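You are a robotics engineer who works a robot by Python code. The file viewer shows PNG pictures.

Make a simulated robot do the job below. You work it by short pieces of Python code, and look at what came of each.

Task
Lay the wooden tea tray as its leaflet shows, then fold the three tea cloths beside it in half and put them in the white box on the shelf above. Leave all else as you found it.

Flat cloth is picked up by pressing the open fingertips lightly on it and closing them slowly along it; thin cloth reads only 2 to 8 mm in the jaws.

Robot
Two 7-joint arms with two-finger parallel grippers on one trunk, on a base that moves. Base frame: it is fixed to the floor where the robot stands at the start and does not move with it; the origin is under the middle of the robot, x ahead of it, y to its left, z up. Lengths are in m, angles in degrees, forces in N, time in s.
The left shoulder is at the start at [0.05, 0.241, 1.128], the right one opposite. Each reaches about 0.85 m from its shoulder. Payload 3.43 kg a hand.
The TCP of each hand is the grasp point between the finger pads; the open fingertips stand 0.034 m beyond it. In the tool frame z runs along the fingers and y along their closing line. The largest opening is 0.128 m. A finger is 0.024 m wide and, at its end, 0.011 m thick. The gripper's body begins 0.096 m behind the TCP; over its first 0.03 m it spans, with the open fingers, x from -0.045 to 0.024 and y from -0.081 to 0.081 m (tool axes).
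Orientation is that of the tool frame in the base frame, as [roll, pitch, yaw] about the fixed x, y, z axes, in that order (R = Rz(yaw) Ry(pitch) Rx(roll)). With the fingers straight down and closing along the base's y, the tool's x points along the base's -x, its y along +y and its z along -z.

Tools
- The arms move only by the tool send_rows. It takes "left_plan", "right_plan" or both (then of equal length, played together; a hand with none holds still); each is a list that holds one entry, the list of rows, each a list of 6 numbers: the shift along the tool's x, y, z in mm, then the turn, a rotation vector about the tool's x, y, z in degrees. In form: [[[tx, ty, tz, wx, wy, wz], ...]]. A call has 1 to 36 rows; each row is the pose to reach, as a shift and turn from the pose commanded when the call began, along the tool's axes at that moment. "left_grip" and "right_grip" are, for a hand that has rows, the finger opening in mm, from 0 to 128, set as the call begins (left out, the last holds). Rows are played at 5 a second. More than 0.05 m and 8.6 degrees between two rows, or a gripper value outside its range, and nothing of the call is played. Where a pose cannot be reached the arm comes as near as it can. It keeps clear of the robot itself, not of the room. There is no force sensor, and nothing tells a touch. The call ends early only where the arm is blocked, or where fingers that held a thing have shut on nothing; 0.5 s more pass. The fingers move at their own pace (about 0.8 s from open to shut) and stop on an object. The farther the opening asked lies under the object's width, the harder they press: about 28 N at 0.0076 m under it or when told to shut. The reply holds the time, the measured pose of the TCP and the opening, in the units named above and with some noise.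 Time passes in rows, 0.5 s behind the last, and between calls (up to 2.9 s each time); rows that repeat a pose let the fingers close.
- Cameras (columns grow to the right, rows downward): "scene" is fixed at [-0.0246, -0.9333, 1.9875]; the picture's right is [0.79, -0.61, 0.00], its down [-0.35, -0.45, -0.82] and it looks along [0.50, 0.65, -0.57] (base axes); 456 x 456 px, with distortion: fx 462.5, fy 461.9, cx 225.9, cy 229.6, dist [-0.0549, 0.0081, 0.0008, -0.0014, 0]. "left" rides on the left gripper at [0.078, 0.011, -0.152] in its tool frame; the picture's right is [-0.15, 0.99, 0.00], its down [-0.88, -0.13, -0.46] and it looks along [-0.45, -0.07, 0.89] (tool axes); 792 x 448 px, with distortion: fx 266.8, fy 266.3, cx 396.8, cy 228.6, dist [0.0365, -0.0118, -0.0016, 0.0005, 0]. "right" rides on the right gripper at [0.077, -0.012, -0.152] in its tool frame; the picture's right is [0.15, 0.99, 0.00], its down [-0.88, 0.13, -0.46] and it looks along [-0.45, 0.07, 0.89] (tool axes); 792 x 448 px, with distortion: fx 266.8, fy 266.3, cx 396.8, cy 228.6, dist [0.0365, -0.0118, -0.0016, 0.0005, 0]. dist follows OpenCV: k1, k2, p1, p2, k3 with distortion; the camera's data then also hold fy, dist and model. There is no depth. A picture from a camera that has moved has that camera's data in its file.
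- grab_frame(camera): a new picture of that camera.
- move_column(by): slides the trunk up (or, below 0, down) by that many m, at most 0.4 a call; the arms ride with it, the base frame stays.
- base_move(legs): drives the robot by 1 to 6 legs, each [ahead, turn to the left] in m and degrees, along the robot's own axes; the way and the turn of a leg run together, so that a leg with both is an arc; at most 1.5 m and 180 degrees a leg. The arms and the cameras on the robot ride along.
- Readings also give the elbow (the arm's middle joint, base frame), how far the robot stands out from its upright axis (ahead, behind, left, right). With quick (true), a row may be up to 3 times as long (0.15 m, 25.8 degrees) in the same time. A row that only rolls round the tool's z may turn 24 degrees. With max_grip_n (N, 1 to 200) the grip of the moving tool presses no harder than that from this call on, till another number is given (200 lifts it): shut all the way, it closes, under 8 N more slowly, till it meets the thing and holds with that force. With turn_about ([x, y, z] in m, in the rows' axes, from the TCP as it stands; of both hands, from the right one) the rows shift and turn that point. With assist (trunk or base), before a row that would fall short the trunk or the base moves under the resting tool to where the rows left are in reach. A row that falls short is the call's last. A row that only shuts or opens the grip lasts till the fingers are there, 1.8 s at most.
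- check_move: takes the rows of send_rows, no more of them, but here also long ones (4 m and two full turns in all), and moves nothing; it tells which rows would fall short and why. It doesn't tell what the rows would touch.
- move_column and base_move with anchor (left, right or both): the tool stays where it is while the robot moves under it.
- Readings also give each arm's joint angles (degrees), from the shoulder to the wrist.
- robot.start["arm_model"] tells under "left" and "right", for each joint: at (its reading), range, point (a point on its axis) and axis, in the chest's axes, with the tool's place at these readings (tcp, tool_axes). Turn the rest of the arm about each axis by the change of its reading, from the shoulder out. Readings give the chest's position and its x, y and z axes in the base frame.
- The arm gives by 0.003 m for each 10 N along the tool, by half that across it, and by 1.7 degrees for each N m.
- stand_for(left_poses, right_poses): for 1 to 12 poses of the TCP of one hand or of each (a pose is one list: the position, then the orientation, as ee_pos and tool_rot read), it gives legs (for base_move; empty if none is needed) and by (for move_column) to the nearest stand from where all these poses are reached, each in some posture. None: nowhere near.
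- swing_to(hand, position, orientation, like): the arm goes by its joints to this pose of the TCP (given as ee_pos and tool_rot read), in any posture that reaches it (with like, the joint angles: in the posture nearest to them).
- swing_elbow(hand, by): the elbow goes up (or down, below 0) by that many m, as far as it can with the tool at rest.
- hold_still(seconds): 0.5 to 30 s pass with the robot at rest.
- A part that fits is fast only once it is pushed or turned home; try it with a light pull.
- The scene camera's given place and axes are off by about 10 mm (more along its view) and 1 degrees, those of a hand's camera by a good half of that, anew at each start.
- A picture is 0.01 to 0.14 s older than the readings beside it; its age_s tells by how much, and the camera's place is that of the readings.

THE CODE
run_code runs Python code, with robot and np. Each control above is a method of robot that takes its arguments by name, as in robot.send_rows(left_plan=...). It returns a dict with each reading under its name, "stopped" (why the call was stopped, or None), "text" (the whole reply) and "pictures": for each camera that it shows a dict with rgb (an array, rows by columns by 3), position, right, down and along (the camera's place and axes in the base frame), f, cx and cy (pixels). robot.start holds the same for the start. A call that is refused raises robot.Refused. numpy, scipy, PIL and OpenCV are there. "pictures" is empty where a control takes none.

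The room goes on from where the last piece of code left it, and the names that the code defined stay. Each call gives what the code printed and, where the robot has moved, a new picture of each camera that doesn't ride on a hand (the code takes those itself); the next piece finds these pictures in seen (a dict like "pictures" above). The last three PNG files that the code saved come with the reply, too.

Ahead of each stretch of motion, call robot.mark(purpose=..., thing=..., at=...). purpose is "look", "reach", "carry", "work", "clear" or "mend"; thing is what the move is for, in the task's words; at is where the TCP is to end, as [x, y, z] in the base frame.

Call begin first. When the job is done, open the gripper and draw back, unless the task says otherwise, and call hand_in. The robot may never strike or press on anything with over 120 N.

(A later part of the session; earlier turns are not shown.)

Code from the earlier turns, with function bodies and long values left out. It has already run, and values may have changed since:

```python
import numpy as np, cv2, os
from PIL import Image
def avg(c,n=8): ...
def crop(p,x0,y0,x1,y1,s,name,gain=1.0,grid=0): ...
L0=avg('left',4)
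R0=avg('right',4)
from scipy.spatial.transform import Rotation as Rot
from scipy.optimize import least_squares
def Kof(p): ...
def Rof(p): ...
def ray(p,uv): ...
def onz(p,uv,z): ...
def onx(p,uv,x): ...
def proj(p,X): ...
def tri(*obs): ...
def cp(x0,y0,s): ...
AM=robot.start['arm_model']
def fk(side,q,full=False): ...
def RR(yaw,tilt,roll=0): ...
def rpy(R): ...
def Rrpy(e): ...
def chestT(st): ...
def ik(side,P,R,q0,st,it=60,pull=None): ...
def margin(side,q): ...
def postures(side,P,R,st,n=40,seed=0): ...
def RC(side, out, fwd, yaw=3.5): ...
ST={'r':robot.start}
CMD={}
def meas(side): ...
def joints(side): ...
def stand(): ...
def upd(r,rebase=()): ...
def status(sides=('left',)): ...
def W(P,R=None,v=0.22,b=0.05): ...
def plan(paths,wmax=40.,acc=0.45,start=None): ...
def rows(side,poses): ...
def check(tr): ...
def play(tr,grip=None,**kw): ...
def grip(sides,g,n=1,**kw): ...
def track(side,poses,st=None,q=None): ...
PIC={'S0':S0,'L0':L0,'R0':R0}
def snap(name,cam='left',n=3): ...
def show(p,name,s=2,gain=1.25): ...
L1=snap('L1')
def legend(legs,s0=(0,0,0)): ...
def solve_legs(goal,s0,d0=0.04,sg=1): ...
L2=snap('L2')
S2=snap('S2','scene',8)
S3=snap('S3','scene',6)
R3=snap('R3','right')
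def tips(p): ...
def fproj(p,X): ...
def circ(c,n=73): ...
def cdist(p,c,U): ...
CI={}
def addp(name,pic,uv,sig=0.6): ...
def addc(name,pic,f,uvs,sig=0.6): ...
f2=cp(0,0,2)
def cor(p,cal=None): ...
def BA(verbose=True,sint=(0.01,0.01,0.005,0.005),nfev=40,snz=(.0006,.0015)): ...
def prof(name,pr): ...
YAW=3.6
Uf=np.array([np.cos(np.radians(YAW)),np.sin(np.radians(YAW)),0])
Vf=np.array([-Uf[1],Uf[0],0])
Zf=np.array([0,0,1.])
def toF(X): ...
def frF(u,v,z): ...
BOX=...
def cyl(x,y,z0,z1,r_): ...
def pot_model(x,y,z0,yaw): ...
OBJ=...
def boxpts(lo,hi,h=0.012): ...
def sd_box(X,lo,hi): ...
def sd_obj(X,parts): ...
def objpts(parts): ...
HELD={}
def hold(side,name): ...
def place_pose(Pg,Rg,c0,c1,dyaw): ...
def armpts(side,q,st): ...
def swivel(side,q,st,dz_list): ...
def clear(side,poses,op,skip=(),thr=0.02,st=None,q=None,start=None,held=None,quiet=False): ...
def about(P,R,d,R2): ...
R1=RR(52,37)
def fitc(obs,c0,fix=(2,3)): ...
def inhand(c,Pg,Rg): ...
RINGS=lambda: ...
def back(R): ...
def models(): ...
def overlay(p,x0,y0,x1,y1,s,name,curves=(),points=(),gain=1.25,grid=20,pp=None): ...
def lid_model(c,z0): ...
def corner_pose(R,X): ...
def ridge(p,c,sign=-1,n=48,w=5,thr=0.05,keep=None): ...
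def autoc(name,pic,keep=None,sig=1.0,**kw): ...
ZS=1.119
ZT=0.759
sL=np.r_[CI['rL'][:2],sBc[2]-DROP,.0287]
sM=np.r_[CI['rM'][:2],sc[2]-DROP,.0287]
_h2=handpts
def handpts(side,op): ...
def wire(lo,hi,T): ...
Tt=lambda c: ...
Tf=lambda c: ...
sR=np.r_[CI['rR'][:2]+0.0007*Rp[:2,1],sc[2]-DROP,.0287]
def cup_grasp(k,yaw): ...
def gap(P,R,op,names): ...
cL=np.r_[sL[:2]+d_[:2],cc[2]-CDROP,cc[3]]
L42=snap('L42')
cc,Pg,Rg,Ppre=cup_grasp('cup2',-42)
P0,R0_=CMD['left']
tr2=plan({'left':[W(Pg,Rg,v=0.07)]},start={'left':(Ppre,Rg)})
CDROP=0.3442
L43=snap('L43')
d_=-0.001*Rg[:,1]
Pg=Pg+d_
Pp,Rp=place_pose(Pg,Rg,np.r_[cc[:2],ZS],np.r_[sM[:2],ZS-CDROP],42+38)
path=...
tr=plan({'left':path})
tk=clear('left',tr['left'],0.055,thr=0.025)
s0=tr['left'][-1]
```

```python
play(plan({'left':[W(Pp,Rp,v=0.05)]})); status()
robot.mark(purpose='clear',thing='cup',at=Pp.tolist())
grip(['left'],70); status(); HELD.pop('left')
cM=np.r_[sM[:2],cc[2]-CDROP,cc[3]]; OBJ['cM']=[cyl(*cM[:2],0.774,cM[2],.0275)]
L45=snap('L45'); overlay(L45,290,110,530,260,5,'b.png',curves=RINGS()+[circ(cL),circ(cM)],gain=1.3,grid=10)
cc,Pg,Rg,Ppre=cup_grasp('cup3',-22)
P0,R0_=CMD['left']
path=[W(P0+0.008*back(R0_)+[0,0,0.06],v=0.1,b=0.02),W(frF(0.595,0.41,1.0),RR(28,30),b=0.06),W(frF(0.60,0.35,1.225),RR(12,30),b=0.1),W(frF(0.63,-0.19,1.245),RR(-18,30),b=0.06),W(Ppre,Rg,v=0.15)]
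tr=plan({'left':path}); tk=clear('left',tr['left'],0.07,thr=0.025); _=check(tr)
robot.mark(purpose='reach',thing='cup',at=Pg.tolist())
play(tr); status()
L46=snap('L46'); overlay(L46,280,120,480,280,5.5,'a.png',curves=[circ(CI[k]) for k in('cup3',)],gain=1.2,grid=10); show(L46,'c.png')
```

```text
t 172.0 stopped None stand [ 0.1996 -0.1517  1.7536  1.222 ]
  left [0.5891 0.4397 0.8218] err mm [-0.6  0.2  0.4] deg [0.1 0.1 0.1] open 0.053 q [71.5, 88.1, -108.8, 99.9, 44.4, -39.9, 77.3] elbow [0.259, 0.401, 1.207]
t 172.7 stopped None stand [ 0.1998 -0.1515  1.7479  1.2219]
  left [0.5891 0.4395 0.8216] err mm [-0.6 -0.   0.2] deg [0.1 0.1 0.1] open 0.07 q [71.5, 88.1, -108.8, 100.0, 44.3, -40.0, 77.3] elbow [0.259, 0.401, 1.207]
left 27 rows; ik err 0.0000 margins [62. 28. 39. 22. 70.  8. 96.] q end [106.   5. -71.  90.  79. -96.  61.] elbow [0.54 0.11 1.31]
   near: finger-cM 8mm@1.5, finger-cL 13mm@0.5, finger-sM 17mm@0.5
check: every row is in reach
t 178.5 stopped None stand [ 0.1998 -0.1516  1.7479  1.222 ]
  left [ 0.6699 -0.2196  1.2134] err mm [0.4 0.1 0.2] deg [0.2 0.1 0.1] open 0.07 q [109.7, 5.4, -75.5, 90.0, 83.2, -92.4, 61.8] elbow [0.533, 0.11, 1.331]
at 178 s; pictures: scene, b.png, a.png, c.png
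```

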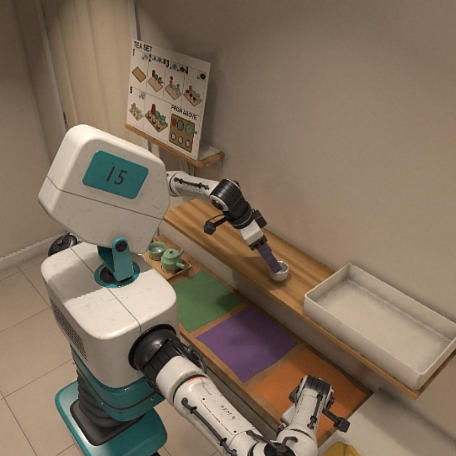

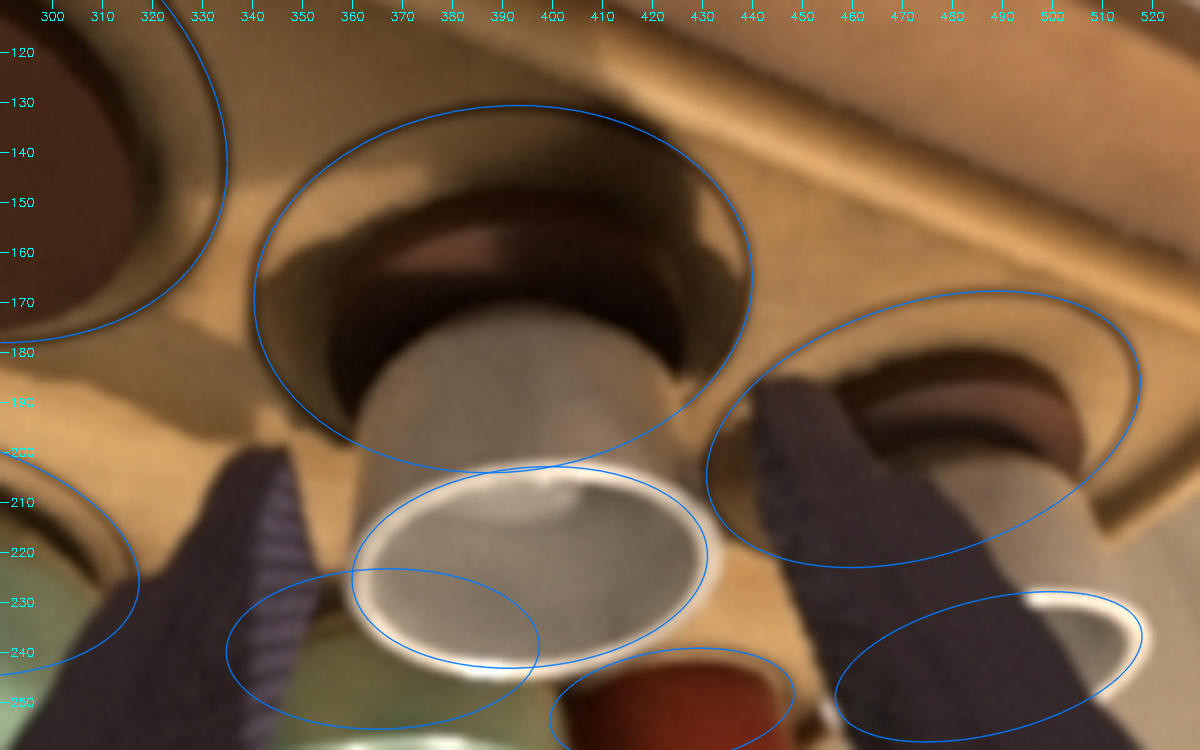

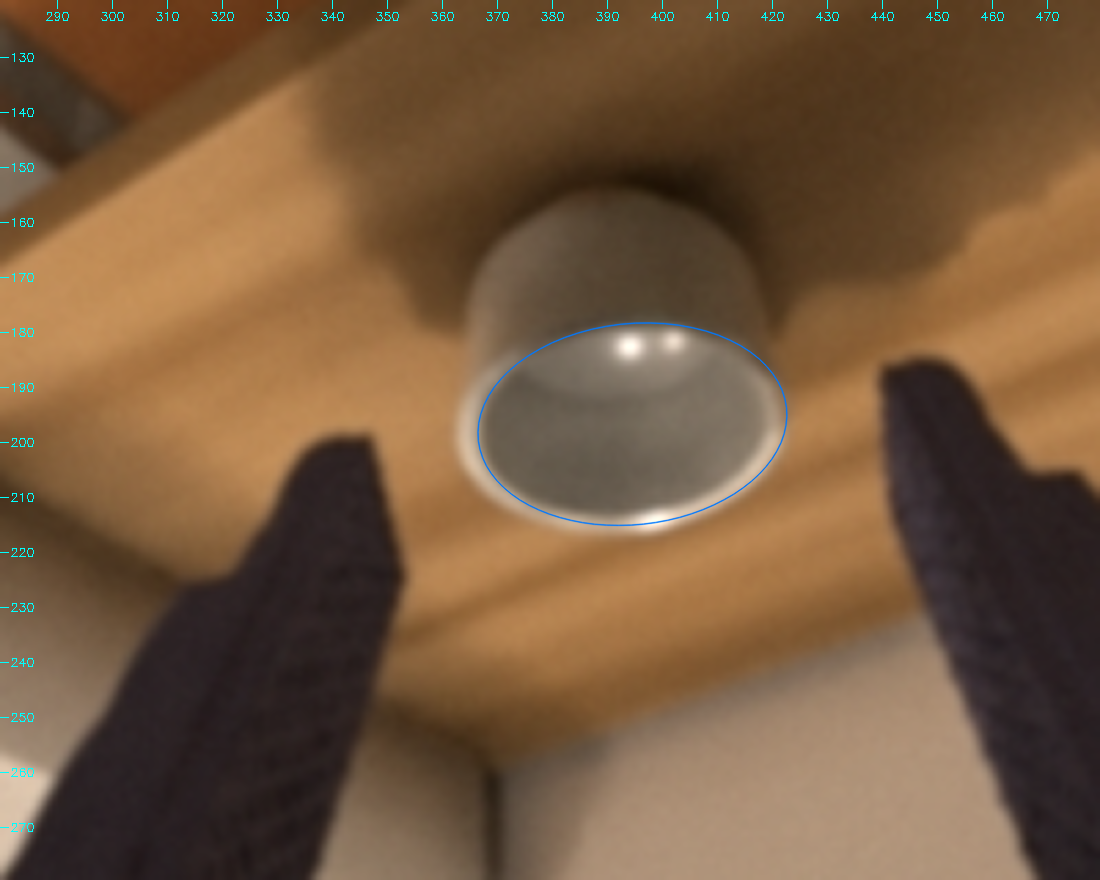

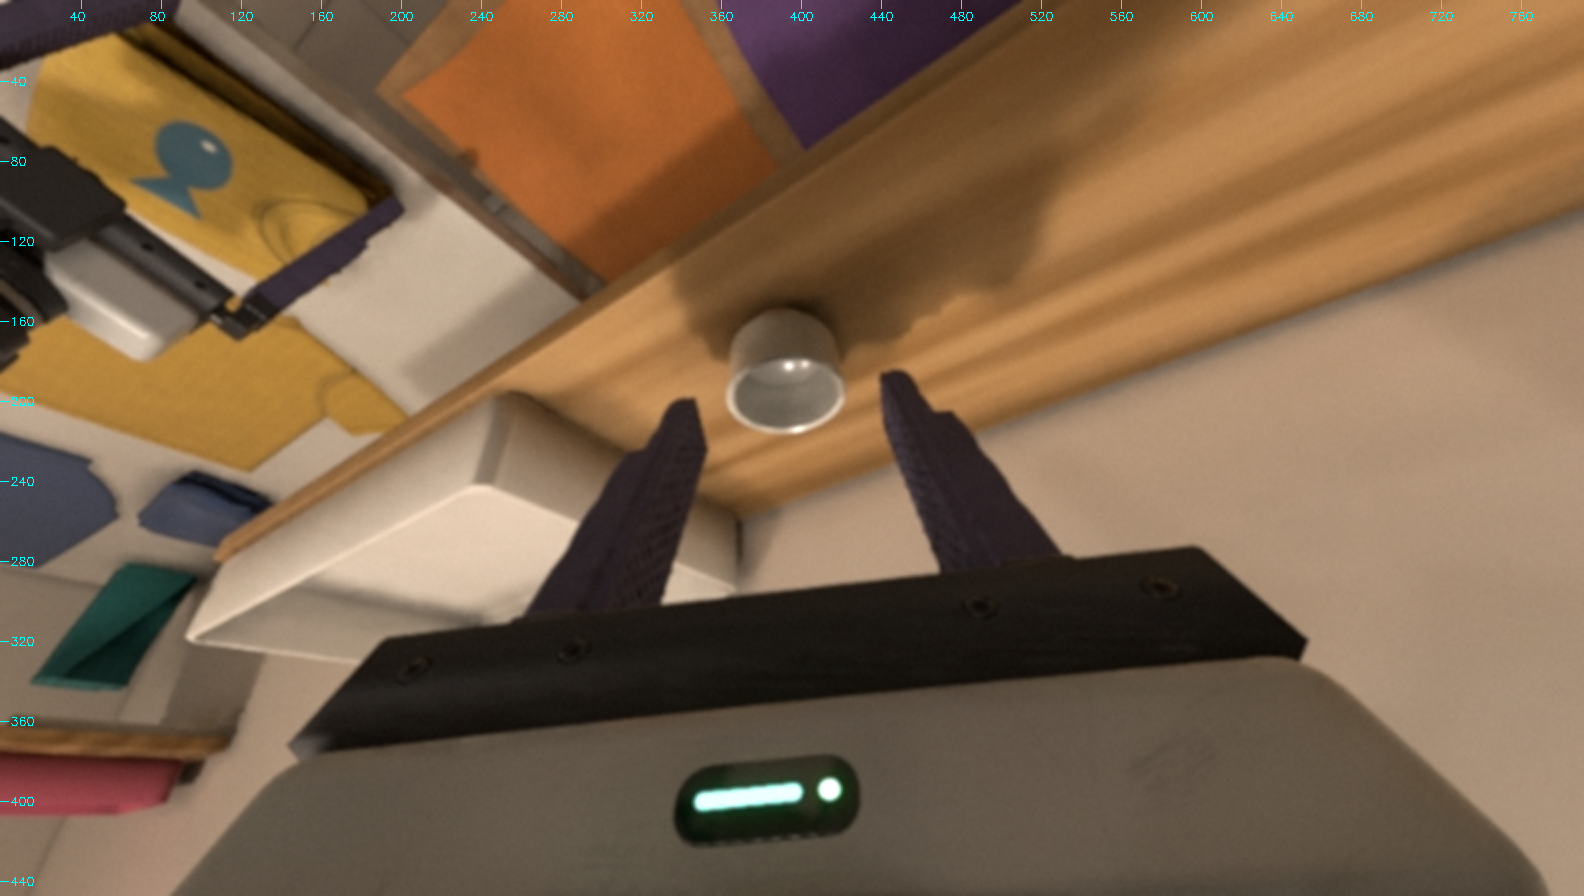

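```python
d_=-0.0013*Rg[:,1]; Pg=Pg+d_; cc[:3]+=d_
play(plan({'left':[W(Pg,Rg,v=0.07)]})); status()
grip(['left'],0,max_grip_n=12); status()
_=hold('left','cup3')
Pp,Rp=place_pose(Pg,Rg,np.r_[cc[:2],ZS],np.r_[sR[:2],ZS-CDROP],22+38)
path=[W(Pg+[-0.004,0.003,0.055],v=0.13,b=0.025),W(frF(0.62,0.04,1.235),RR(-3,30),b=0.08),W(frF(0.59,0.40,1.18),RR(20,30),b=0.12),W(frF(0.59,0.345,0.94),RR(33,30),b=0.05),W(Pp+[0,0,0.05],Rp,v=0.16)]
tr=plan({'left':path}); tk=clear('left',tr['left'],0.055,thr=0.025); _=check(tr)
s0=tr['left'][-1]; _=clear('left',plan({'left':[W(Pp,Rp,v=.05)]},start={'left':s0})['left'],0.07,start=s0,q=tk[-1][0],skip=('board',))
```

```text
t 179.9 stopped None stand [ 0.1998 -0.1515  1.7479  1.222 ]
  left [ 0.6947 -0.231   1.166 ] err mm [0.2 0.2 0.4] deg [ 0.2  0.  -0. ] open 0.07 q [104.6, 4.0, -79.3, 88.1, 78.0, -87.7, 60.9] elbow [0.542, 0.102, 1.304]
t 181.4 stopped None stand [ 0.1998 -0.1515  1.7479  1.222 ]
  left [ 0.6948 -0.2311  1.1659] err mm [0.3 0.1 0.3] deg [ 0.2  0.  -0. ] open 0.0529 q [104.6, 4.0, -79.3, 88.1, 78.0, -87.7, 60.9] elbow [0.542, 0.102, 1.304]
left 26 rows; ik err 0.0000 margins [60. 27. 38. 21. 70. 11. 86.] q end [  80.   88. -109.  117.   42.  -58.   86.] elbow [0.26 0.4  1.21]
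   near: held-shelf 4mm@0.5, finger-shelf 16mm@0.5, body-shelf 48mm@23
check: every row is in reach
left 6 rows; ik err 0.0001 margins [ 91.  59.  34.  27. 123.  58.  78.] q end [  75.   83. -113.  112.   35.  -52.   94.] elbow [0.29 0.4  1.2 ]
   near: held-sR 0mm@6, finger-trayR 12mm@6, finger-sR 13mm@6, finger-cM 14mm@4, held-trayR 19mm@6
at 181 s; pictures: scene
```

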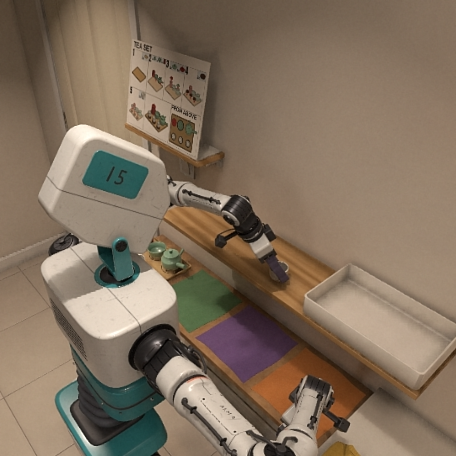

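```python
robot.mark(purpose='carry',thing='cup',at=Pp.tolist())
play(tr); status()
L47=snap('L47'); overlay(L47,240,40,600,290,4.2,'a.png',curves=RINGS()+[inhand(cc,Pg,Rg),circ(cL),circ(cM),circ(sR)],gain=1.2)
```

```text
t 187.1 stopped None stand [ 0.1998 -0.1515  1.7536  1.2218]
  left [0.5943 0.3526 0.8714] err mm [-0.2  0.8  0. ] deg [-0.1 -0.1 -0. ] open 0.0529 q [74.8, 88.1, -104.0, 117.2, 41.7, -57.5, 85.4] elbow [0.26, 0.401, 1.209]
at 187 s; pictures: scene, a.png
```

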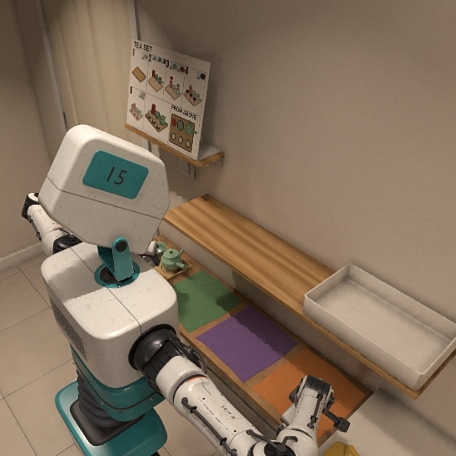

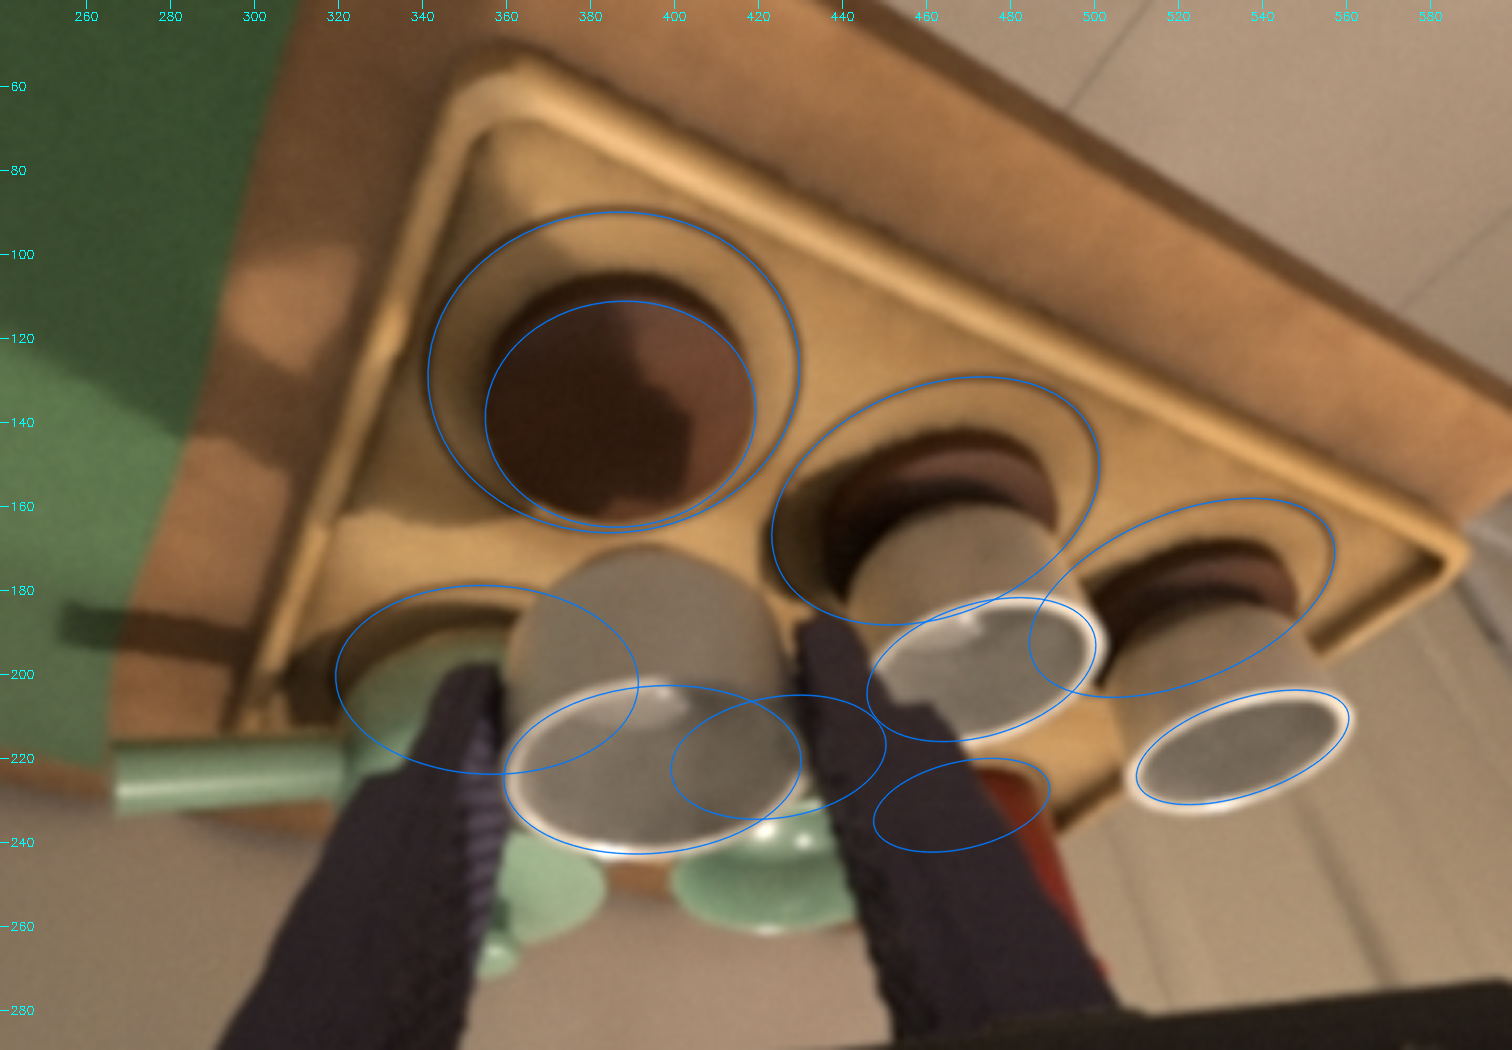

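```python
Pp=Pp+0.0005*back(Rp)
play(plan({'left':[W(Pp,Rp,v=0.05)]})); status()
robot.mark(purpose='clear',thing='cup',at=Pp.tolist())
grip(['left'],70); status(); HELD.pop('left')
cR=np.r_[sR[:2],cc[2]-CDROP,cc[3]]; OBJ['cR']=[cyl(*cR[:2],0.774,cR[2],.0275)]
L48=snap('L48'); overlay(L48,200,40,640,320,3.3,'a.png',curves=RINGS()+[circ(cL),circ(cM),circ(cR)],gain=1.2)
print('leg foot',[toF(onz(cor(p),u,0)) for p,u in((R0,(313,103)),(L0,(222,126)),(L1,(236,123)))])
print('table corner',tri((cor(R0),(224,98)),(cor(R3),f2(1494,312))),toF(tri((cor(R0),(224,98)),(cor(R3),f2(1494,312)))[0]))
print('table edge',[toF(onz(cor(R3),f2(*u),.80)) for u in((1494,312),(840,186),(350,80))],'shirt',[toF(onz(cor(R3),f2(*u),.81)) for u in((1160,176),(720,100),(1230,155))])
print('wheel',[onz(cor(R1),f2(*u),.09) for u in((1088,272),(1244,297),(1168,272))])
print('skirt',[onz(cor(S3),(u[0]/3,u[1]/3),z) for u,z in(((500,1310),.68),((170,1190),.68),((500,1310),.62),((170,1190),.62))])
crop(R0,200,40,400,180,6,'b.png',1.4,20)
```

```text
t 188.7 stopped None stand [ 0.1998 -0.1516  1.7479  1.2231]
  left [0.594  0.3516 0.8217] err mm [-0.1  0.1  0.3] deg [ 0.1 -0.1  0. ] open 0.0529 q [74.7, 82.7, -113.2, 111.8, 34.2, -51.7, 94.1] elbow [0.287, 0.398, 1.2]
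t 189.2 stopped None stand [ 0.1998 -0.1515  1.7479  1.2231]
  left [0.5941 0.3516 0.8217] err mm [-0.   0.1  0.3] deg [ 0.1 -0.1  0. ] open 0.0699 q [74.7, 82.7, -113.2, 111.8, 34.2, -51.7, 94.1] elbow [0.287, 0.398, 1.2]
leg foot [array([ 0.3304, -0.6104,  0.    ]), array([ 0.3446, -0.6291,  0.    ]), array([ 0.3432, -0.6222,  0.    ])]
table corner (array([ 0.3241, -0.5697,  0.7924]), [array([-1.7, -1.3]), array([-7.8,  1.6])]) [ 0.2877 -0.5889  0.7924]
table edge [array([ 0.2902, -0.593 ,  0.8   ]), array([ 0.532 , -0.5926,  0.8   ]), array([ 0.7842, -0.5922,  0.8   ])] shirt [array([ 0.4172, -0.6181,  0.81  ]), array([ 0.5838, -0.6168,  0.81  ]), array([ 0.4003, -0.6272,  0.81  ])]
Traceback (most recent call last):
  File "code80", line 11, in <module>
    print('wheel',[onz(cor(R1),f2(*u),.09) for u in((1088,272),(1244,297),(1168,272))])
                       ~~~^^^^
  File "code21", line 4, in cor
    c=(cal or CAL)[p['cam']]; R=Rof(p); u,_,vt=np.linalg.svd(R); R=u@vt
                   ~^^^^^^^
IndexError: only integers, slices (`:`), ellipsis (`...`), numpy.newaxis (`None`) and integer or boolean arrays are valid indices
at 189 s; pictures: scene, a.png
```

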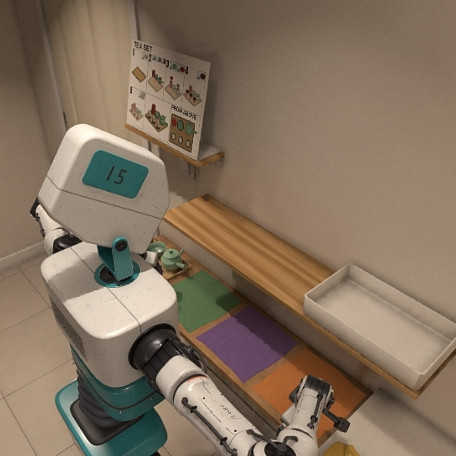

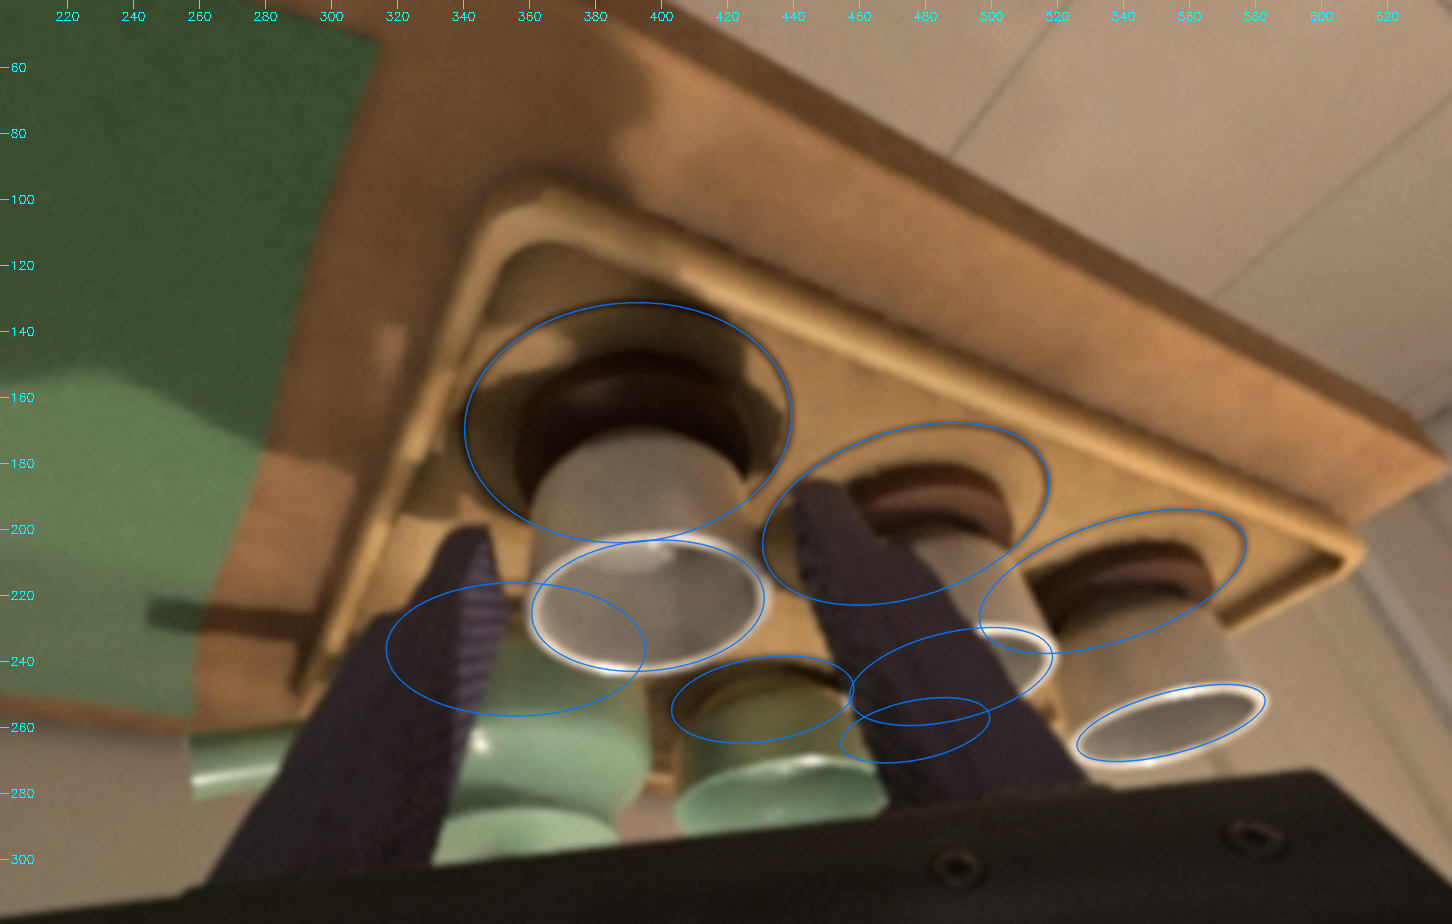

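```python
R1p=PIC['R1']
print('wheel',[onz(cor(R1p),f2(*u),.09) for u in((1088,272),(1244,297),(1168,272))])
print('skirt',[toF(onz(cor(S3),(u[0]/3,u[1]/3),z)) for u,z in(((500,1310),.68),((170,1190),.68),((500,1310),.62),((170,1190),.62))])
def ortho(p,z,u0=.52,u1=.86,v0=-.62,v1=.32,res=0.0007):
    us=np.arange(u1,u0,-res); vs=np.arange(v1,v0,-res); Ug,Vg=np.meshgrid(us,vs,indexing='ij')
    X=Ug[...,None]*Uf+Vg[...,None]*Vf+z*Zf; pp=cor(p); Xf=X.reshape(-1,3); c=(Xf-pp['position'])@Rof(pp)
    U=fproj(pp,Xf); U[(c[:,2]<.02)|(np.hypot(c[:,0],c[:,1])>1.75*c[:,2])]=-100; U=U.reshape(*Ug.shape,2).astype(np.float32)
    return cv2.remap(p['rgb'].astype(np.float32),U[...,0],U[...,1],cv2.INTER_CUBIC),us,vs
def orthoshow(ims,name,gain=1.3,step=0.05):
    out=[]
    for a,us,vs in ims:
        a=np.clip(a*gain,0,255).astype(np.uint8).copy(); res=us[0]-us[1]
        for u in np.arange(np.ceil(us[-1]/step)*step,us[0],step):
            Y=int((us[0]-u)/res); cv2.line(a,(0,Y),(10,Y),(0,255,255),1); cv2.putText(a,'%.2f'%u,(12,Y+4),0,.4,(0,255,255),1)
            for v in np.arange(np.ceil(vs[-1]/step)*step,vs[0],step): cv2.circle(a,(int((vs[0]-v)/res),Y),1,(0,255,255),-1)
        for v in np.arange(np.ceil(vs[-1]/step)*step,vs[0],step):
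            X=int((vs[0]-v)/res); cv2.line(a,(X,0),(X,10),(0,255,255),1); cv2.putText(a,'%.2f'%v,(X-18,22),0,.4,(0,255,255),1)
        out.append(a)
    Image.fromarray(np.vstack(out)).save(name)
orthoshow([ortho(S2,.76),ortho(L2,.76),ortho(PIC['R0'],.76)],'a.png')
def outline(p,col,vr):
    a,us,vs=ortho(p,.76,res=.001); s_=a.sum(2)+1; r_,g_,b_=[a[...,i]/s_ for i in range(3)]
    m={'g':g_>r_+0.0,'p':b_>g_+.0,'o':(r_>.555)}[col]; o=[]
    for v in np.linspace(*vr,5):
        j=np.abs(vs-v).argmin(); i=np.where(m[:,j-3:j+4].mean(1)>.5)[0]; o.append((round(v,3),round(us[i.max()],3),round(us[i.min()],3),round((us[i.max()]+us[i.min()])/2,3)))
    return o
for col,vr in(('g',(.015,.215)),('p',(-.265,-.06)),('o',(-.545,-.335))): print(col,outline(S2,col,vr))
print('g',outline(L2,'g',(.015,.215)))
```

```text
wheel [array([ 0.0722, -0.1863,  0.09  ]), array([-0.1481, -0.2023,  0.09  ]), array([-0.0334, -0.2127,  0.09  ])]
skirt [array([ 0.2945, -0.2304,  0.68  ]), array([0.1062, 0.1208, 0.68  ]), array([ 0.3122, -0.1984,  0.62  ]), array([0.1151, 0.169 , 0.62  ])]
g [(np.float64(0.015), np.float64(0.564), np.float64(0.807), np.float64(0.685)), (np.float64(0.065), np.float64(0.57), np.float64(0.812), np.float64(0.691)), (np.float64(0.115), np.float64(0.569), np.float64(0.818), np.float64(0.693)), (np.float64(0.165), np.float64(0.573), np.float64(0.814), np.float64(0.693)), (np.float64(0.215), np.float64(0.57), np.float64(0.813), np.float64(0.691))]
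p [(np.float64(-0.265), np.float64(0.561), np.float64(0.808), np.float64(0.684)), (np.float64(-0.214), np.float64(0.567), np.float64(0.813), np.float64(0.69)), (np.float64(-0.162), np.float64(0.567), np.float64(0.82), np.float64(0.693)), (np.float64(-0.111), np.float64(0.57), np.float64(0.816), np.float64(0.693)), (np.float64(-0.06), np.float64(0.567), np.float64(0.814), np.float64(0.69))]
o [(np.float64(-0.545), np.float64(0.783), np.float64(0.796), np.float64(0.789)), (np.float64(-0.493), np.float64(0.748), np.float64(0.804), np.float64(0.776)), (np.float64(-0.44), np.float64(0.805), np.float64(0.812), np.float64(0.808)), (np.float64(-0.388), np.float64(0.731), np.float64(0.806), np.float64(0.768)), (np.float64(-0.335), np.float64(0.73), np.float64(0.807), np.float64(0.768))]
g [(np.float64(0.015), np.float64(0.564), np.float64(0.809), np.float64(0.686)), (np.float64(0.065), np.float64(0.57), np.float64(0.814), np.float64(0.692)), (np.float64(0.115), np.float64(0.57), np.float64(0.819), np.float64(0.694)), (np.float64(0.165), np.float64(0.572), np.float64(0.816), np.float64(0.694)), (np.float64(0.215), np.float64(0.57), np.float64(0.814), np.float64(0.692))]
at 189 s; pictures: a.png
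```

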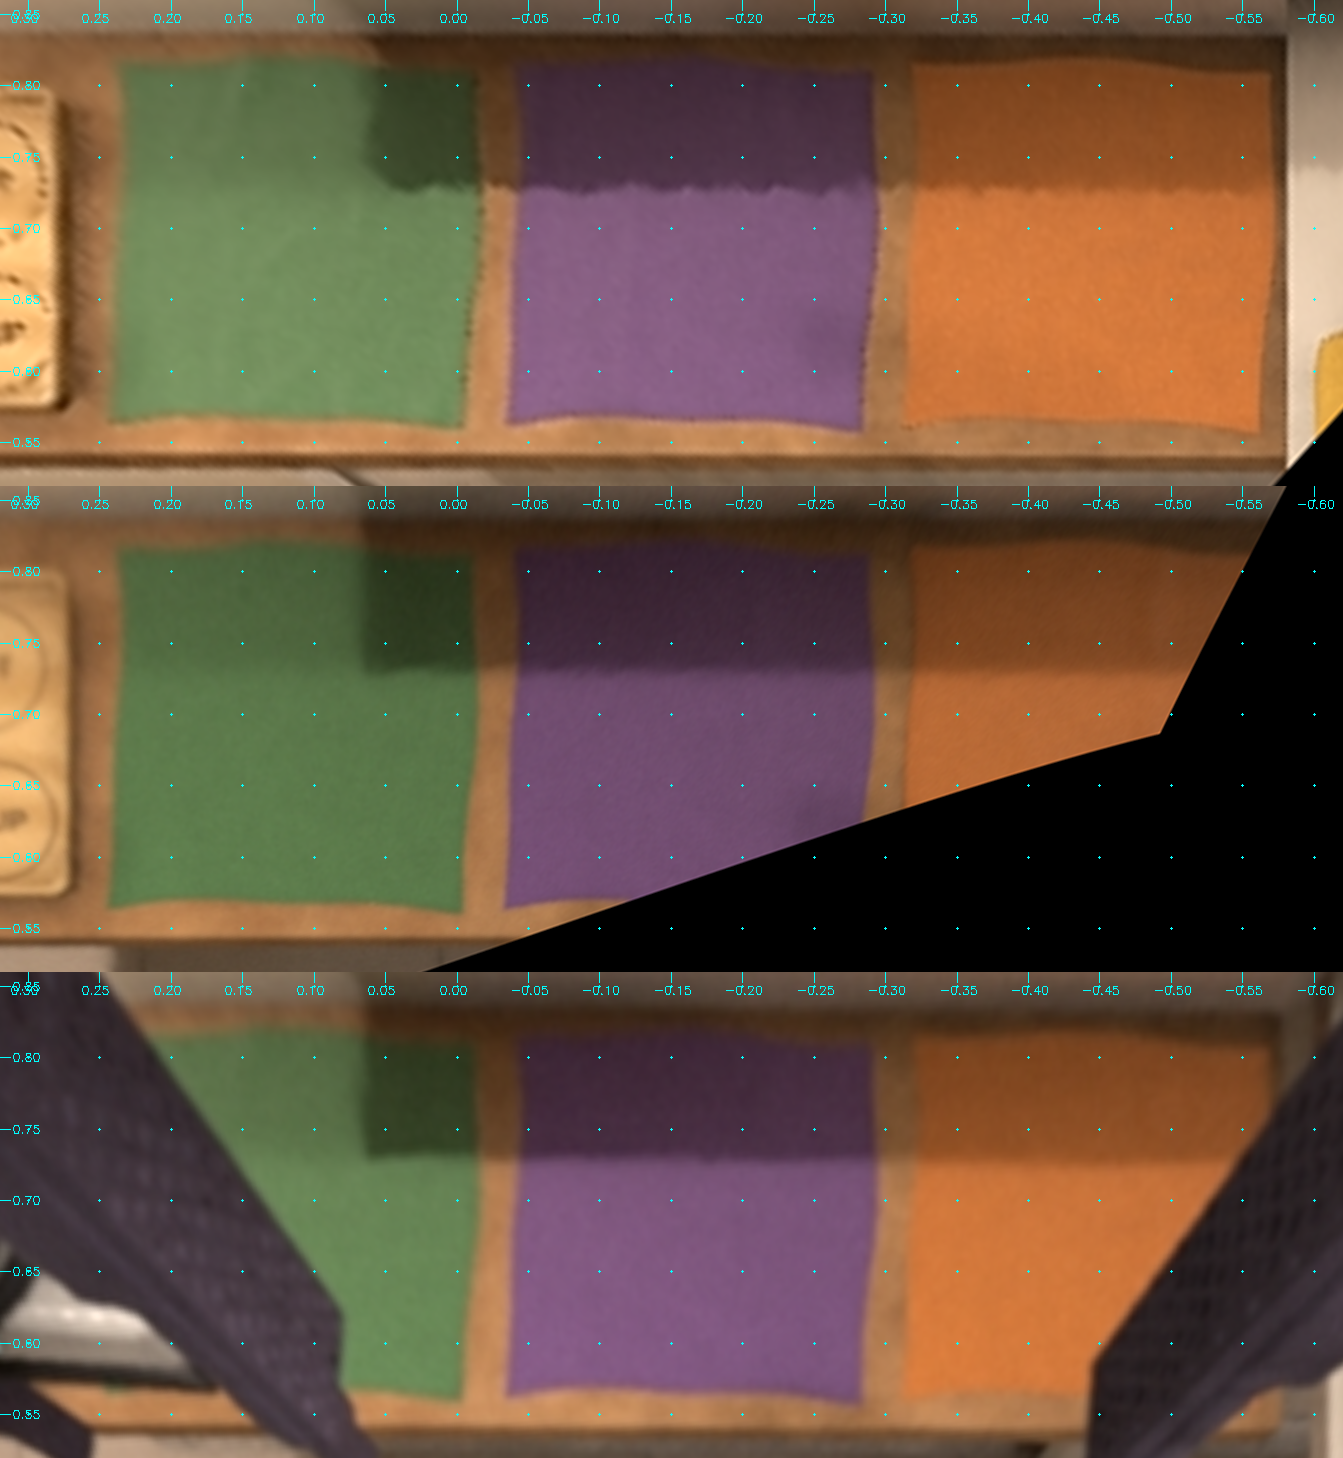

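```python
BOX['table']=([.288,-1.5,.76],[.842,-.59,.80]); BOX['shirt']=([.39,-.85,.8],[.62,-.612,.825]); BOX['board']=([.543,-.58,.0],[.842,.55,ZT])
def handpts(side,op):
    H=_h2(side,op); H['lump']=(boxpts([-.052,-.025,-.18],[-.03,.025,-.135]),0); return H
SD=('left','right'); SG={'left':1,'right':-1}
TIP=np.array([0,0,.034])
def CP(side,u,v,z,pitch,out=12,yaw=0,half=0.08):
    # pose whose fingertip centre is at the given furniture coordinates; v is the cloth's middle
    R=RC(side,out,pitch,YAW+yaw); d=Rot.from_euler('z',yaw,degrees=True).apply(Vf)
    return frF(u,v,z)+SG[side]*half*d-R@TIP,R
def CW(u,v,z,pitch,vel=0.2,b=0.04,**kw): return {s_:W(*CP(s_,u,v,z,pitch,**kw),v=vel,b=b) for s_ in SD}
def both(ws): return {s_:[w[s_] for w in ws] for s_ in SD}
class Sim:
    def __init__(s): s.st=np.array(stand()); s.q={k:joints(k) for k in SD}; s.p={k:CMD[k] for k in SD}
    def ev(s,label,seq,op=0.04,thr=0.035,skip=()):
        best={};mg={k:np.full(7,999.) for k in SD};er=0
        for i,(st,ps) in enumerate(seq):
            A={}
            for k in SD:
                P,R=ps[k]; s.q[k],e,pts_=ik(k,P,R,s.q[k],st,30); er=max(er,e); mg[k]=np.minimum(mg[k],margin(k,s.q[k]))
                G={n:(X@R.T+P,r_) for n,(X,r_) in handpts(k,op).items()}; G.update(armpts(k,s.q[k],st)); A[k]=G
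                for n,(X,r_) in G.items():
                    for m_,(lo,hi) in BOX.items():
                        if m_ in skip: continue
                        d=sd_box(X,lo,hi).min()-r_
                        if d<best.get((k[0]+n,m_),(9,))[0]: best[(k[0]+n,m_)]=(d,i)
                    if k=='left':
                        for m_ in('pot','glid','cR','cM'):
                            d=sd_obj(X,OBJ[m_]).min()-r_
                            if d<best.get((k[0]+n,m_),(9,))[0]: best[(k[0]+n,m_)]=(d,i)
            from scipy.spatial import cKDTree
            d=cKDTree(np.vstack([A['left'][n][0] for n in('body','lump','wrist6','finger')])).query(np.vstack([A['right'][n][0] for n in('body','lump','wrist6','finger')]))[0].min()
            if d<best.get(('hand','hand'),(9,))[0]: best[('hand','hand')]=(d,i)
        s.st=np.array(seq[-1][0]); s.p=seq[-1][1]
        print(label,len(seq),'err %.4f'%er,*[f'| {k[0]} m{mg[k].min():.0f}(j{mg[k].argmin()+1}) q{s.q[k].round().astype(int)} el{toF(ik(k,*s.p[k],s.q[k],s.st,1)[2][3]).round(2)}' for k in SD])
        nr=', '.join(f'{a}-{c} {d*1000:.0f}@{i}' for (a,c),(d,i) in sorted(best.items(),key=lambda t:t[1][0]) if d<thr)
        if nr: print('      near:',nr)
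    def arms(s,label,paths,**kw):
        t=plan(paths,start=s.p); s.ev(label,[(s.st,{k:t[k][i] for k in SD}) for i in range(len(t['left']))],**kw); return t
    def body(s,label,sts,anchor=False,**kw):
        T0=chestT(s.st); seq=[]
        for st in sts:
            M=chestT(st)@np.linalg.inv(T0); seq.append((st,s.p if anchor else {k:(M[:3,:3]@s.p[k][0]+M[:3,3],M[:3,:3]@s.p[k][1]) for k in SD}))
        s.ev(label,seq,**kw)
    def column(s,by,anchor=False,**kw): s.body('column',[s.st+[0,0,0,by*t] for t in np.linspace(.1,1,10)],anchor,**kw)
    def base(s,legs,**kw):
        sts=[];cur=s.st[:3]
        for d,t in legs:
            for f in np.linspace(.2,1,5): sts.append(np.r_[legend([[d*f,t*f]],cur),s.st[3]])
            cur=sts[-1][:3]
        s.body('base',sts,**kw)
VG,VP,VO,VB=0.112,-0.166,-0.444,-0.572
P0,R0_=CMD['left']
def ready_paths():
    Lr=(frF(0.585,0.09,0.90),RC('left',12,22,YAW-12)); Rr=(frF(0.56,-0.26,0.90),RC('right',12,20,YAW-12))
    return {'left':[W(P0+0.01*back(R0_)+[0,0,0.06],v=0.1,b=0.02),W(frF(0.585,0.24,0.915),RR(-15,24),b=0.06),W(*Lr)],
            'right':[W(CMD['right'][0]+[0,0.01,0],b=0.02),W(frF(0.53,-0.42,0.92),RC('right',14,17,YAW-6),b=0.06),W(*Rr)]}
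S=Sim(); S.arms('ready',ready_paths(),op=0.07); S.column(-0.24,True); S.base([[0,19]])
S.arms('to green',both([CW(0.66,VG-0.02,0.80,14),CW(0.69,VG,0.775,0,vel=0.12)])); S.arms('down',both([CW(0.69,VG,0.762,0)]),skip=('board',))
hd=S.st[2]-YAW; cen=toF(chestT(S.st)[:3,:3]@[0.395,0,0]+chestT(S.st)[:3,3]); print(hd,cen)
S.arms('lift',both([CW(0.685,VG-0.015,0.80,14),CW(0.64,VG-0.05,0.89,28),CW(cen[0],cen[1],0.90,25,yaw=hd)]),op=0.005)
goal=np.r_[frF(0.19,-0.325,0)[:2],YAW-4]
def solve2(goal,s0,t1):
    f=lambda v:(legend([[v[0],t1],[v[1],goal[2]-s0[2]-t1]],s0)-goal)[:2]
    v=least_squares(f,[-.2,.2]).x; return [[float(v[0]),float(t1)],[float(v[1]),float(goal[2]-s0[2]-t1)]]
for t1 in(-40,-50,-60,-70): print(solve2(goal,S.st[:3],t1))
```

```text
ready 21 err 0.0001 | l m14(j4) q[  81   80 -104  130   66  -49  -47] el[0.33 0.38 1.21] | r m4(j4) q[ 40  34 -64 132  34 -98  -5] el[ 0.41 -0.57  1.02]
      near: lfinger-cR 8@0, lfinger-cM 15@0, lfinger-trayR 20@0, lfinger-trayF 28@0, lbody-shelf 35@14
column 10 err 0.0000 | l m10(j4) q[109  79 -81 128 105 -84 -51] el[0.33 0.37 1.01] | r m0(j6) q[  83   28  -53  129   83 -114   10] el[ 0.51 -0.55  0.96]
base 5 err 0.0000 | l m16(j4) q[109  79 -81 128 105 -84 -51] el[0.15 0.39 1.01] | r m0(j6) q[  83   28  -53  129   83 -114   10] el[ 0.62 -0.42  0.96]
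to green 9 err 0.0002 | l m17(j4) q[ 97  29 -91  58 106 -92 -77] el[0.39 0.29 1.01] | r m1(j6) q[  73   -1  -49   70   59 -108  -17] el[ 0.59 -0.27  0.9 ]
      near: rwrist6-shelf 2@5, lwrist6-shelf 13@6, rfinger-board 14@8, lfinger-board 14@8, lfinger-pot 20@8, lfore-shelf 27@6, rfore-shelf 29@5
down 2 err 0.0001 | l m24(j6) q[ 95  29 -92  59 105 -91 -77] el[0.39 0.29 1.01] | r m8(j6) q[  71    0  -49   70   58 -107  -17] el[ 0.59 -0.27  0.89]
      near: lfinger-pot 18@1, lwrist6-shelf 28@0, rwrist6-shelf 34@0
17.147853085038562 [ 0.5673 -0.0473  0.9831]
lift 10 err 0.0002 | l m15(j4) q[117  42 -83 129  97 -83  -3] el[0.32 0.33 1.1 ] | r m0(j6) q[  84   29  -47  129   83 -114   -3] el[ 0.62 -0.43  0.97]
      near: rwrist6-shelf 1@2, lfinger-board 7@0, rfinger-board 7@0, lwrist6-shelf 13@2, rfore-shelf 18@2, rbody-shelf 18@4, lbody-shelf 19@4, lfore-shelf 26@1, relbow-shelf 26@5, rwrist-shelf 28@2, lwrist-shelf 28@2, lfinger-pot 30@0
[[-0.8721994683854708, -40.0], [0.8815997480212479, 18.852146914961438]]
[[-0.8605577845306865, -50.0], [0.8796921531734236, 28.852146914961438]]
[[-0.8441274149621947, -60.0], [0.8732356260026494, 38.85214691496144]]
[[-0.8227419366727213, -70.0], [0.8621345898936584, 48.85214691496144]]
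at 189 s; pictures: none, as the robot has not moved
```

```python
_ik0=ik
def ik(side,P,R,q0,st,it=60,pull=None):
    q,e,pts=_ik0(side,P,R,q0,st,it)
    if it==30:
        rg=np.array(AM[side]['range']); mid=rg.mean(1); hw=(rg[:,1]-rg[:,0])/2; x=(q-mid)/hw
        g=-np.sign(x)*np.maximum(np.abs(x)-0.8,0)*hw
        if np.abs(g).max()>0.5:
            p,r_,pt,ax=fk(side,q,True); n=np.linalg.svd(np.vstack([np.cross(ax,p-pt).T,ax.T]))[2][-1]
            q,e,pts=_ik0(side,P,R,q+np.clip(0.6*(n@g),-4,4)*n,st,10)
    return q,e,pts
def ready_paths():
    Lr=(frF(0.59,0.09,0.885),RC('left',12,28,YAW-12)); Rr=(frF(0.585,-0.30,0.885),RC('right',12,25,YAW-12))
    return {'left':[W(P0+0.01*back(R0_)+[0,0,0.06],v=0.1,b=0.02),W(frF(0.58,0.24,0.90),RR(-15,26),b=0.06),W(*Lr)],
            'right':[W(CMD['right'][0]+[0.01,0.01,-0.005],b=0.02),W(frF(0.56,-0.44,0.90),RC('right',14,20,YAW-6),b=0.06),W(*Rr)]}
def enter(v,v0=None):
    v0=v if v0 is None else v0
    return [CW(0.665,v*.8+v0*.2,0.795,24,b=0.03),CW(0.69,v,0.772,0,vel=0.12)]
def leave(v,end):
    dv=np.clip(end['v']-v,-.06,.06)
    return [CW(0.69,v,0.776,5,vel=0.06,b=0.01),CW(0.68,v+dv*.25,0.80,27,vel=0.12,b=0.03),CW(0.635,v+dv,0.87,33,vel=0.15,b=0.04),CW(end['u'],end['v'],0.895,33,yaw=end.get('yaw',0),vel=0.15)]
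def lay(z0=0.0):
    return [CW(0.60,-0.47,1.315,36,b=0.06),CW(0.79,VB,1.315,42,b=0.03),CW(0.805,VB,1.25+z0,40,vel=0.1,b=0.015),CW(0.70,VB,1.14+z0,22,vel=0.08)]
def cycle(ZLOW,ug,vg,hg,turn):
    S=Sim(); S.arms('ready',ready_paths(),op=0.07); S.column(ZLOW-S.st[3],True); S.base([[0,turn]])
    S.arms('to green',both(enter(VG,VG-0.08)),skip=('board',)); S.arms('down',both([CW(0.69,VG,0.762,0)]),skip=('board',))
    hd=S.st[2]-YAW; cen=toF(chestT(S.st)[:3,:3]@[0.415,0.02,0]+chestT(S.st)[:3,3])
    S.arms('lift',both(leave(VG,dict(u=cen[0],v=cen[1],yaw=hd))),op=0.005,skip=('board',))
    goal=np.r_[frF(ug,vg,0)[:2],YAW+hg]; s0=S.st[:3].copy()
    f=lambda v:(legend([[v[0],32],[0,goal[2]-8-s0[2]-32],[v[1],8]],s0)-goal)[:2]
    v=least_squares(f,[-.2,.2]).x; legs=[[v[0],32],[0,goal[2]-8-s0[2]-32],[v[1],8]]; print(np.round(legs,3))
    S.base(legs,op=0.005); S.column(1.225-ZLOW,op=0.005); S.arms('lay',both(lay()),op=0.005,skip=('shelf',))
    for v_ in(VO,VP):
        S.arms('out',both([CW(0.67,VB,1.23,28,b=.03),CW(0.585,-0.47,1.225,33,b=.05),CW(0.585,-0.36,0.87+1.225-ZLOW,33)]),op=.04); S.column(ZLOW-1.225)
        S.arms('to',both(enter(v_,-0.36)+[CW(0.69,v_,0.762,0)]),skip=('board',))
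        S.arms('lift',both(leave(v_,dict(u=0.59,v=-0.36))),op=0.005,skip=('board',)); S.column(1.225-ZLOW,op=0.005); S.arms('lay',both(lay()),op=0.005,skip=('shelf',))
cycle(0.95,0.18,-0.325,-4,19)
```

```text
ready 21 err 0.0002 | l m13(j4) q[  77   81 -107  130   54  -41  -42] el[0.32 0.38 1.2 ] | r m9(j4) q[ 36  41 -62 131  30 -89 -11] el[ 0.38 -0.6   1.03]
      near: lfinger-cR 8@0, lfinger-cM 15@0, lfinger-trayR 20@0, lfinger-trayF 28@0
column 10 err 0.0000 | l m7(j4) q[110  81 -79 130 103 -82 -51] el[0.32 0.38 0.98] | r m7(j4) q[  90   39  -57  129   84 -107    2] el[ 0.48 -0.6   0.96]
base 5 err 0.0000 | l m14(j4) q[110  81 -79 130 103 -82 -51] el[0.14 0.39 0.98] | r m10(j6) q[ 99  43 -67 129  88 -99   3] el[ 0.59 -0.5   1.  ]
      near: relbow-shelf 31@4
to green 10 err 0.0002 | l m15(j4) q[ 99  28 -91  57 107 -95 -77] el[0.39 0.29 1.  ] | r m15(j4) q[ 93   7 -77  68  90 -91 -12] el[ 0.61 -0.31  0.97]
      near: rwrist6-shelf 19@6, lfinger-pot 20@9, lwrist6-shelf 23@7, relbow-shelf 25@2, rfore-shelf 29@7
down 2 err 0.0000 | l m21(j6) q[ 99  29 -92  57 107 -94 -77] el[0.39 0.29 0.99] | r m24(j6) q[ 92   7 -78  69  90 -90 -11] el[ 0.61 -0.31  0.96]
      near: lfinger-pot 18@1, lwrist6-shelf 30@0
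lift 12 err 0.0001 | l m13(j4) q[120  46 -83 131  93 -83  -5] el[0.29 0.34 1.07] | r m16(j4) q[110  36 -73 128  88 -92   0] el[ 0.59 -0.47  1.05]
      near: rupper-shelf -2@7, relbow-shelf 1@7, rupper-boxF 16@8, rupper-boxL 16@8, rwrist6-shelf 18@2, relbow-boxF 19@8, relbow-boxL 19@8, lwrist6-shelf 22@1, rfore-shelf 22@7, lfinger-pot 27@0
[[ -0.248  32.   ]
 [  0.    -61.148]
 [  0.197   8.   ]]
base 15 err 0.0000 | l m13(j4) q[120  46 -83 131  93 -83  -5] el[0.46 0.11 1.07] | r m16(j4) q[110  36 -73 128  88 -92   0] el[ 0.44 -0.75  1.05]
      near: rupper-shelf 20@0, relbow-shelf 23@0
column 10 err 0.0000 | l m13(j4) q[120  46 -83 131  93 -83  -5] el[0.46 0.11 1.34] | r m16(j4) q[110  36 -73 128  88 -92   0] el[ 0.44 -0.75  1.32]
      near: lfinger-shelf 16@7, lbody-shelf 25@2, rfinger-shelf 28@7, rfinger-boxF 33@7, rfinger-boxL 34@7
lay 24 err 0.0002 | l m12(j2) q[113  -4 -89  70  92 -80 -13] el[ 0.53 -0.15  1.34] | r m16(j4) q[101  60 -75  95  97 -89 -60] el[ 0.36 -0.84  1.26]
      near: lfinger-boxF 21@23, rfinger-boxF 21@23, lfinger-wall 28@13, rfinger-wall 28@13, rfinger-boxL 34@0
out 11 err 0.0001 | l m10(j4) q[120  39 -85 134  89 -84   8] el[0.48 0.07 1.35] | r m11(j4) q[109  45 -76 133  87 -85  -7] el[ 0.42 -0.79  1.31]
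      near: rfinger-boxF 4@0, lfinger-boxF 4@0, lfinger-shelf 15@0, rfinger-shelf 15@0, rfinger-boxL 28@10
column 10 err 0.0000 | l m10(j4) q[120  39 -85 134  89 -84   8] el[0.48 0.07 1.08] | r m11(j4) q[109  45 -76 133  87 -85  -7] el[ 0.42 -0.79  1.03]
      near: lfinger-shelf 18@1, rfinger-shelf 18@1, rfinger-boxF 23@0, rfinger-boxL 28@0
to 9 err 0.0001 | l m11(j4) q[100  16 -91  78 104 -83 -24] el[ 0.55 -0.04  1.  ] | r m11(j4) q[ 96  38 -85  83 103 -91 -48] el[ 0.46 -0.76  0.98]
      near: lwrist6-shelf 20@5, rwrist6-shelf 25@5, lfore-shelf 26@6, rfore-shelf 30@6, lelbow-shelf 30@6
lift 10 err 0.0002 | l m14(j4) q[124  39 -85 130  93 -84   5] el[0.47 0.08 1.09] | r m14(j4) q[113  44 -76 130  91 -86  -9] el[ 0.41 -0.79  1.05]
      near: lwrist6-shelf 19@2, rwrist6-shelf 23@2, lfore-shelf 25@1, lelbow-shelf 28@1, rfore-shelf 29@1
column 10 err 0.0000 | l m14(j4) q[124  39 -85 130  93 -84   5] el[0.47 0.08 1.37] | r m14(j4) q[113  44 -76 130  91 -86  -9] el[ 0.41 -0.79  1.32]
      near: lfinger-shelf 27@7, rfinger-shelf 27@7, rfinger-boxF 32@7
lay 23 err 0.0002 | l m12(j2) q[113  -4 -90  70  93 -80 -13] el[ 0.53 -0.15  1.35] | r m15(j4) q[103  61 -78  95  98 -88 -60] el[ 0.36 -0.84  1.27]
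      near: lfinger-boxF 21@22, rfinger-boxF 21@22, lfinger-wall 28@12, rfinger-wall 28@12
out 11 err 0.0001 | l m10(j4) q[121  39 -86 134  89 -83   8] el[0.48 0.07 1.36] | r m11(j4) q[111  45 -78 133  88 -84  -6] el[ 0.41 -0.79  1.31]
      near: rfinger-boxF 4@0, lfinger-boxF 4@0, lfinger-shelf 15@0, rfinger-shelf 15@0, rfinger-boxL 28@10
column 10 err 0.0000 | l m10(j4) q[121  39 -86 134  89 -83   8] el[0.48 0.07 1.08] | r m11(j4) q[111  45 -78 133  88 -84  -6] el[ 0.41 -0.79  1.04]
      near: lfinger-shelf 18@1, rfinger-shelf 18@1, rfinger-boxF 23@0, rfinger-boxL 28@0
to 10 err 0.0002 | l m10(j4) q[105  56 -97  92 108 -88 -50] el[0.45 0.14 1.  ] | r m12(j4) q[ 97  -4 -85  59 100 -87 -30] el[ 0.52 -0.55  0.99]
      near: rwrist6-shelf 20@6, lwrist6-shelf 24@6, rfore-shelf 27@7, lfore-shelf 28@7
lift 13 err 0.0001 | l m11(j4) q[124  39 -86 130  93 -84   5] el[0.47 0.08 1.09] | r m14(j4) q[115  45 -78 130  92 -84  -9] el[ 0.41 -0.79  1.05]
      near: rwrist6-shelf 19@2, lwrist6-shelf 24@2, rfore-shelf 27@1, lfore-shelf 27@1
column 10 err 0.0000 | l m14(j4) q[124  39 -86 130  93 -84   5] el[0.47 0.08 1.37] | r m14(j4) q[115  45 -78 130  92 -84  -9] el[ 0.41 -0.79  1.33]
      near: lfinger-shelf 27@7, rfinger-shelf 27@7, rfinger-boxF 32@7
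lay 23 err 0.0002 | l m12(j2) q[113  -4 -91  70  94 -80 -13] el[ 0.53 -0.15  1.35] | r m15(j4) q[105  61 -80  95  98 -87 -60] el[ 0.36 -0.84  1.27]
      near: lfinger-boxF 21@22, rfinger-boxF 21@22, lfinger-wall 28@12, rfinger-wall 28@12
at 189 s; pictures: none, as the robot has not moved
```

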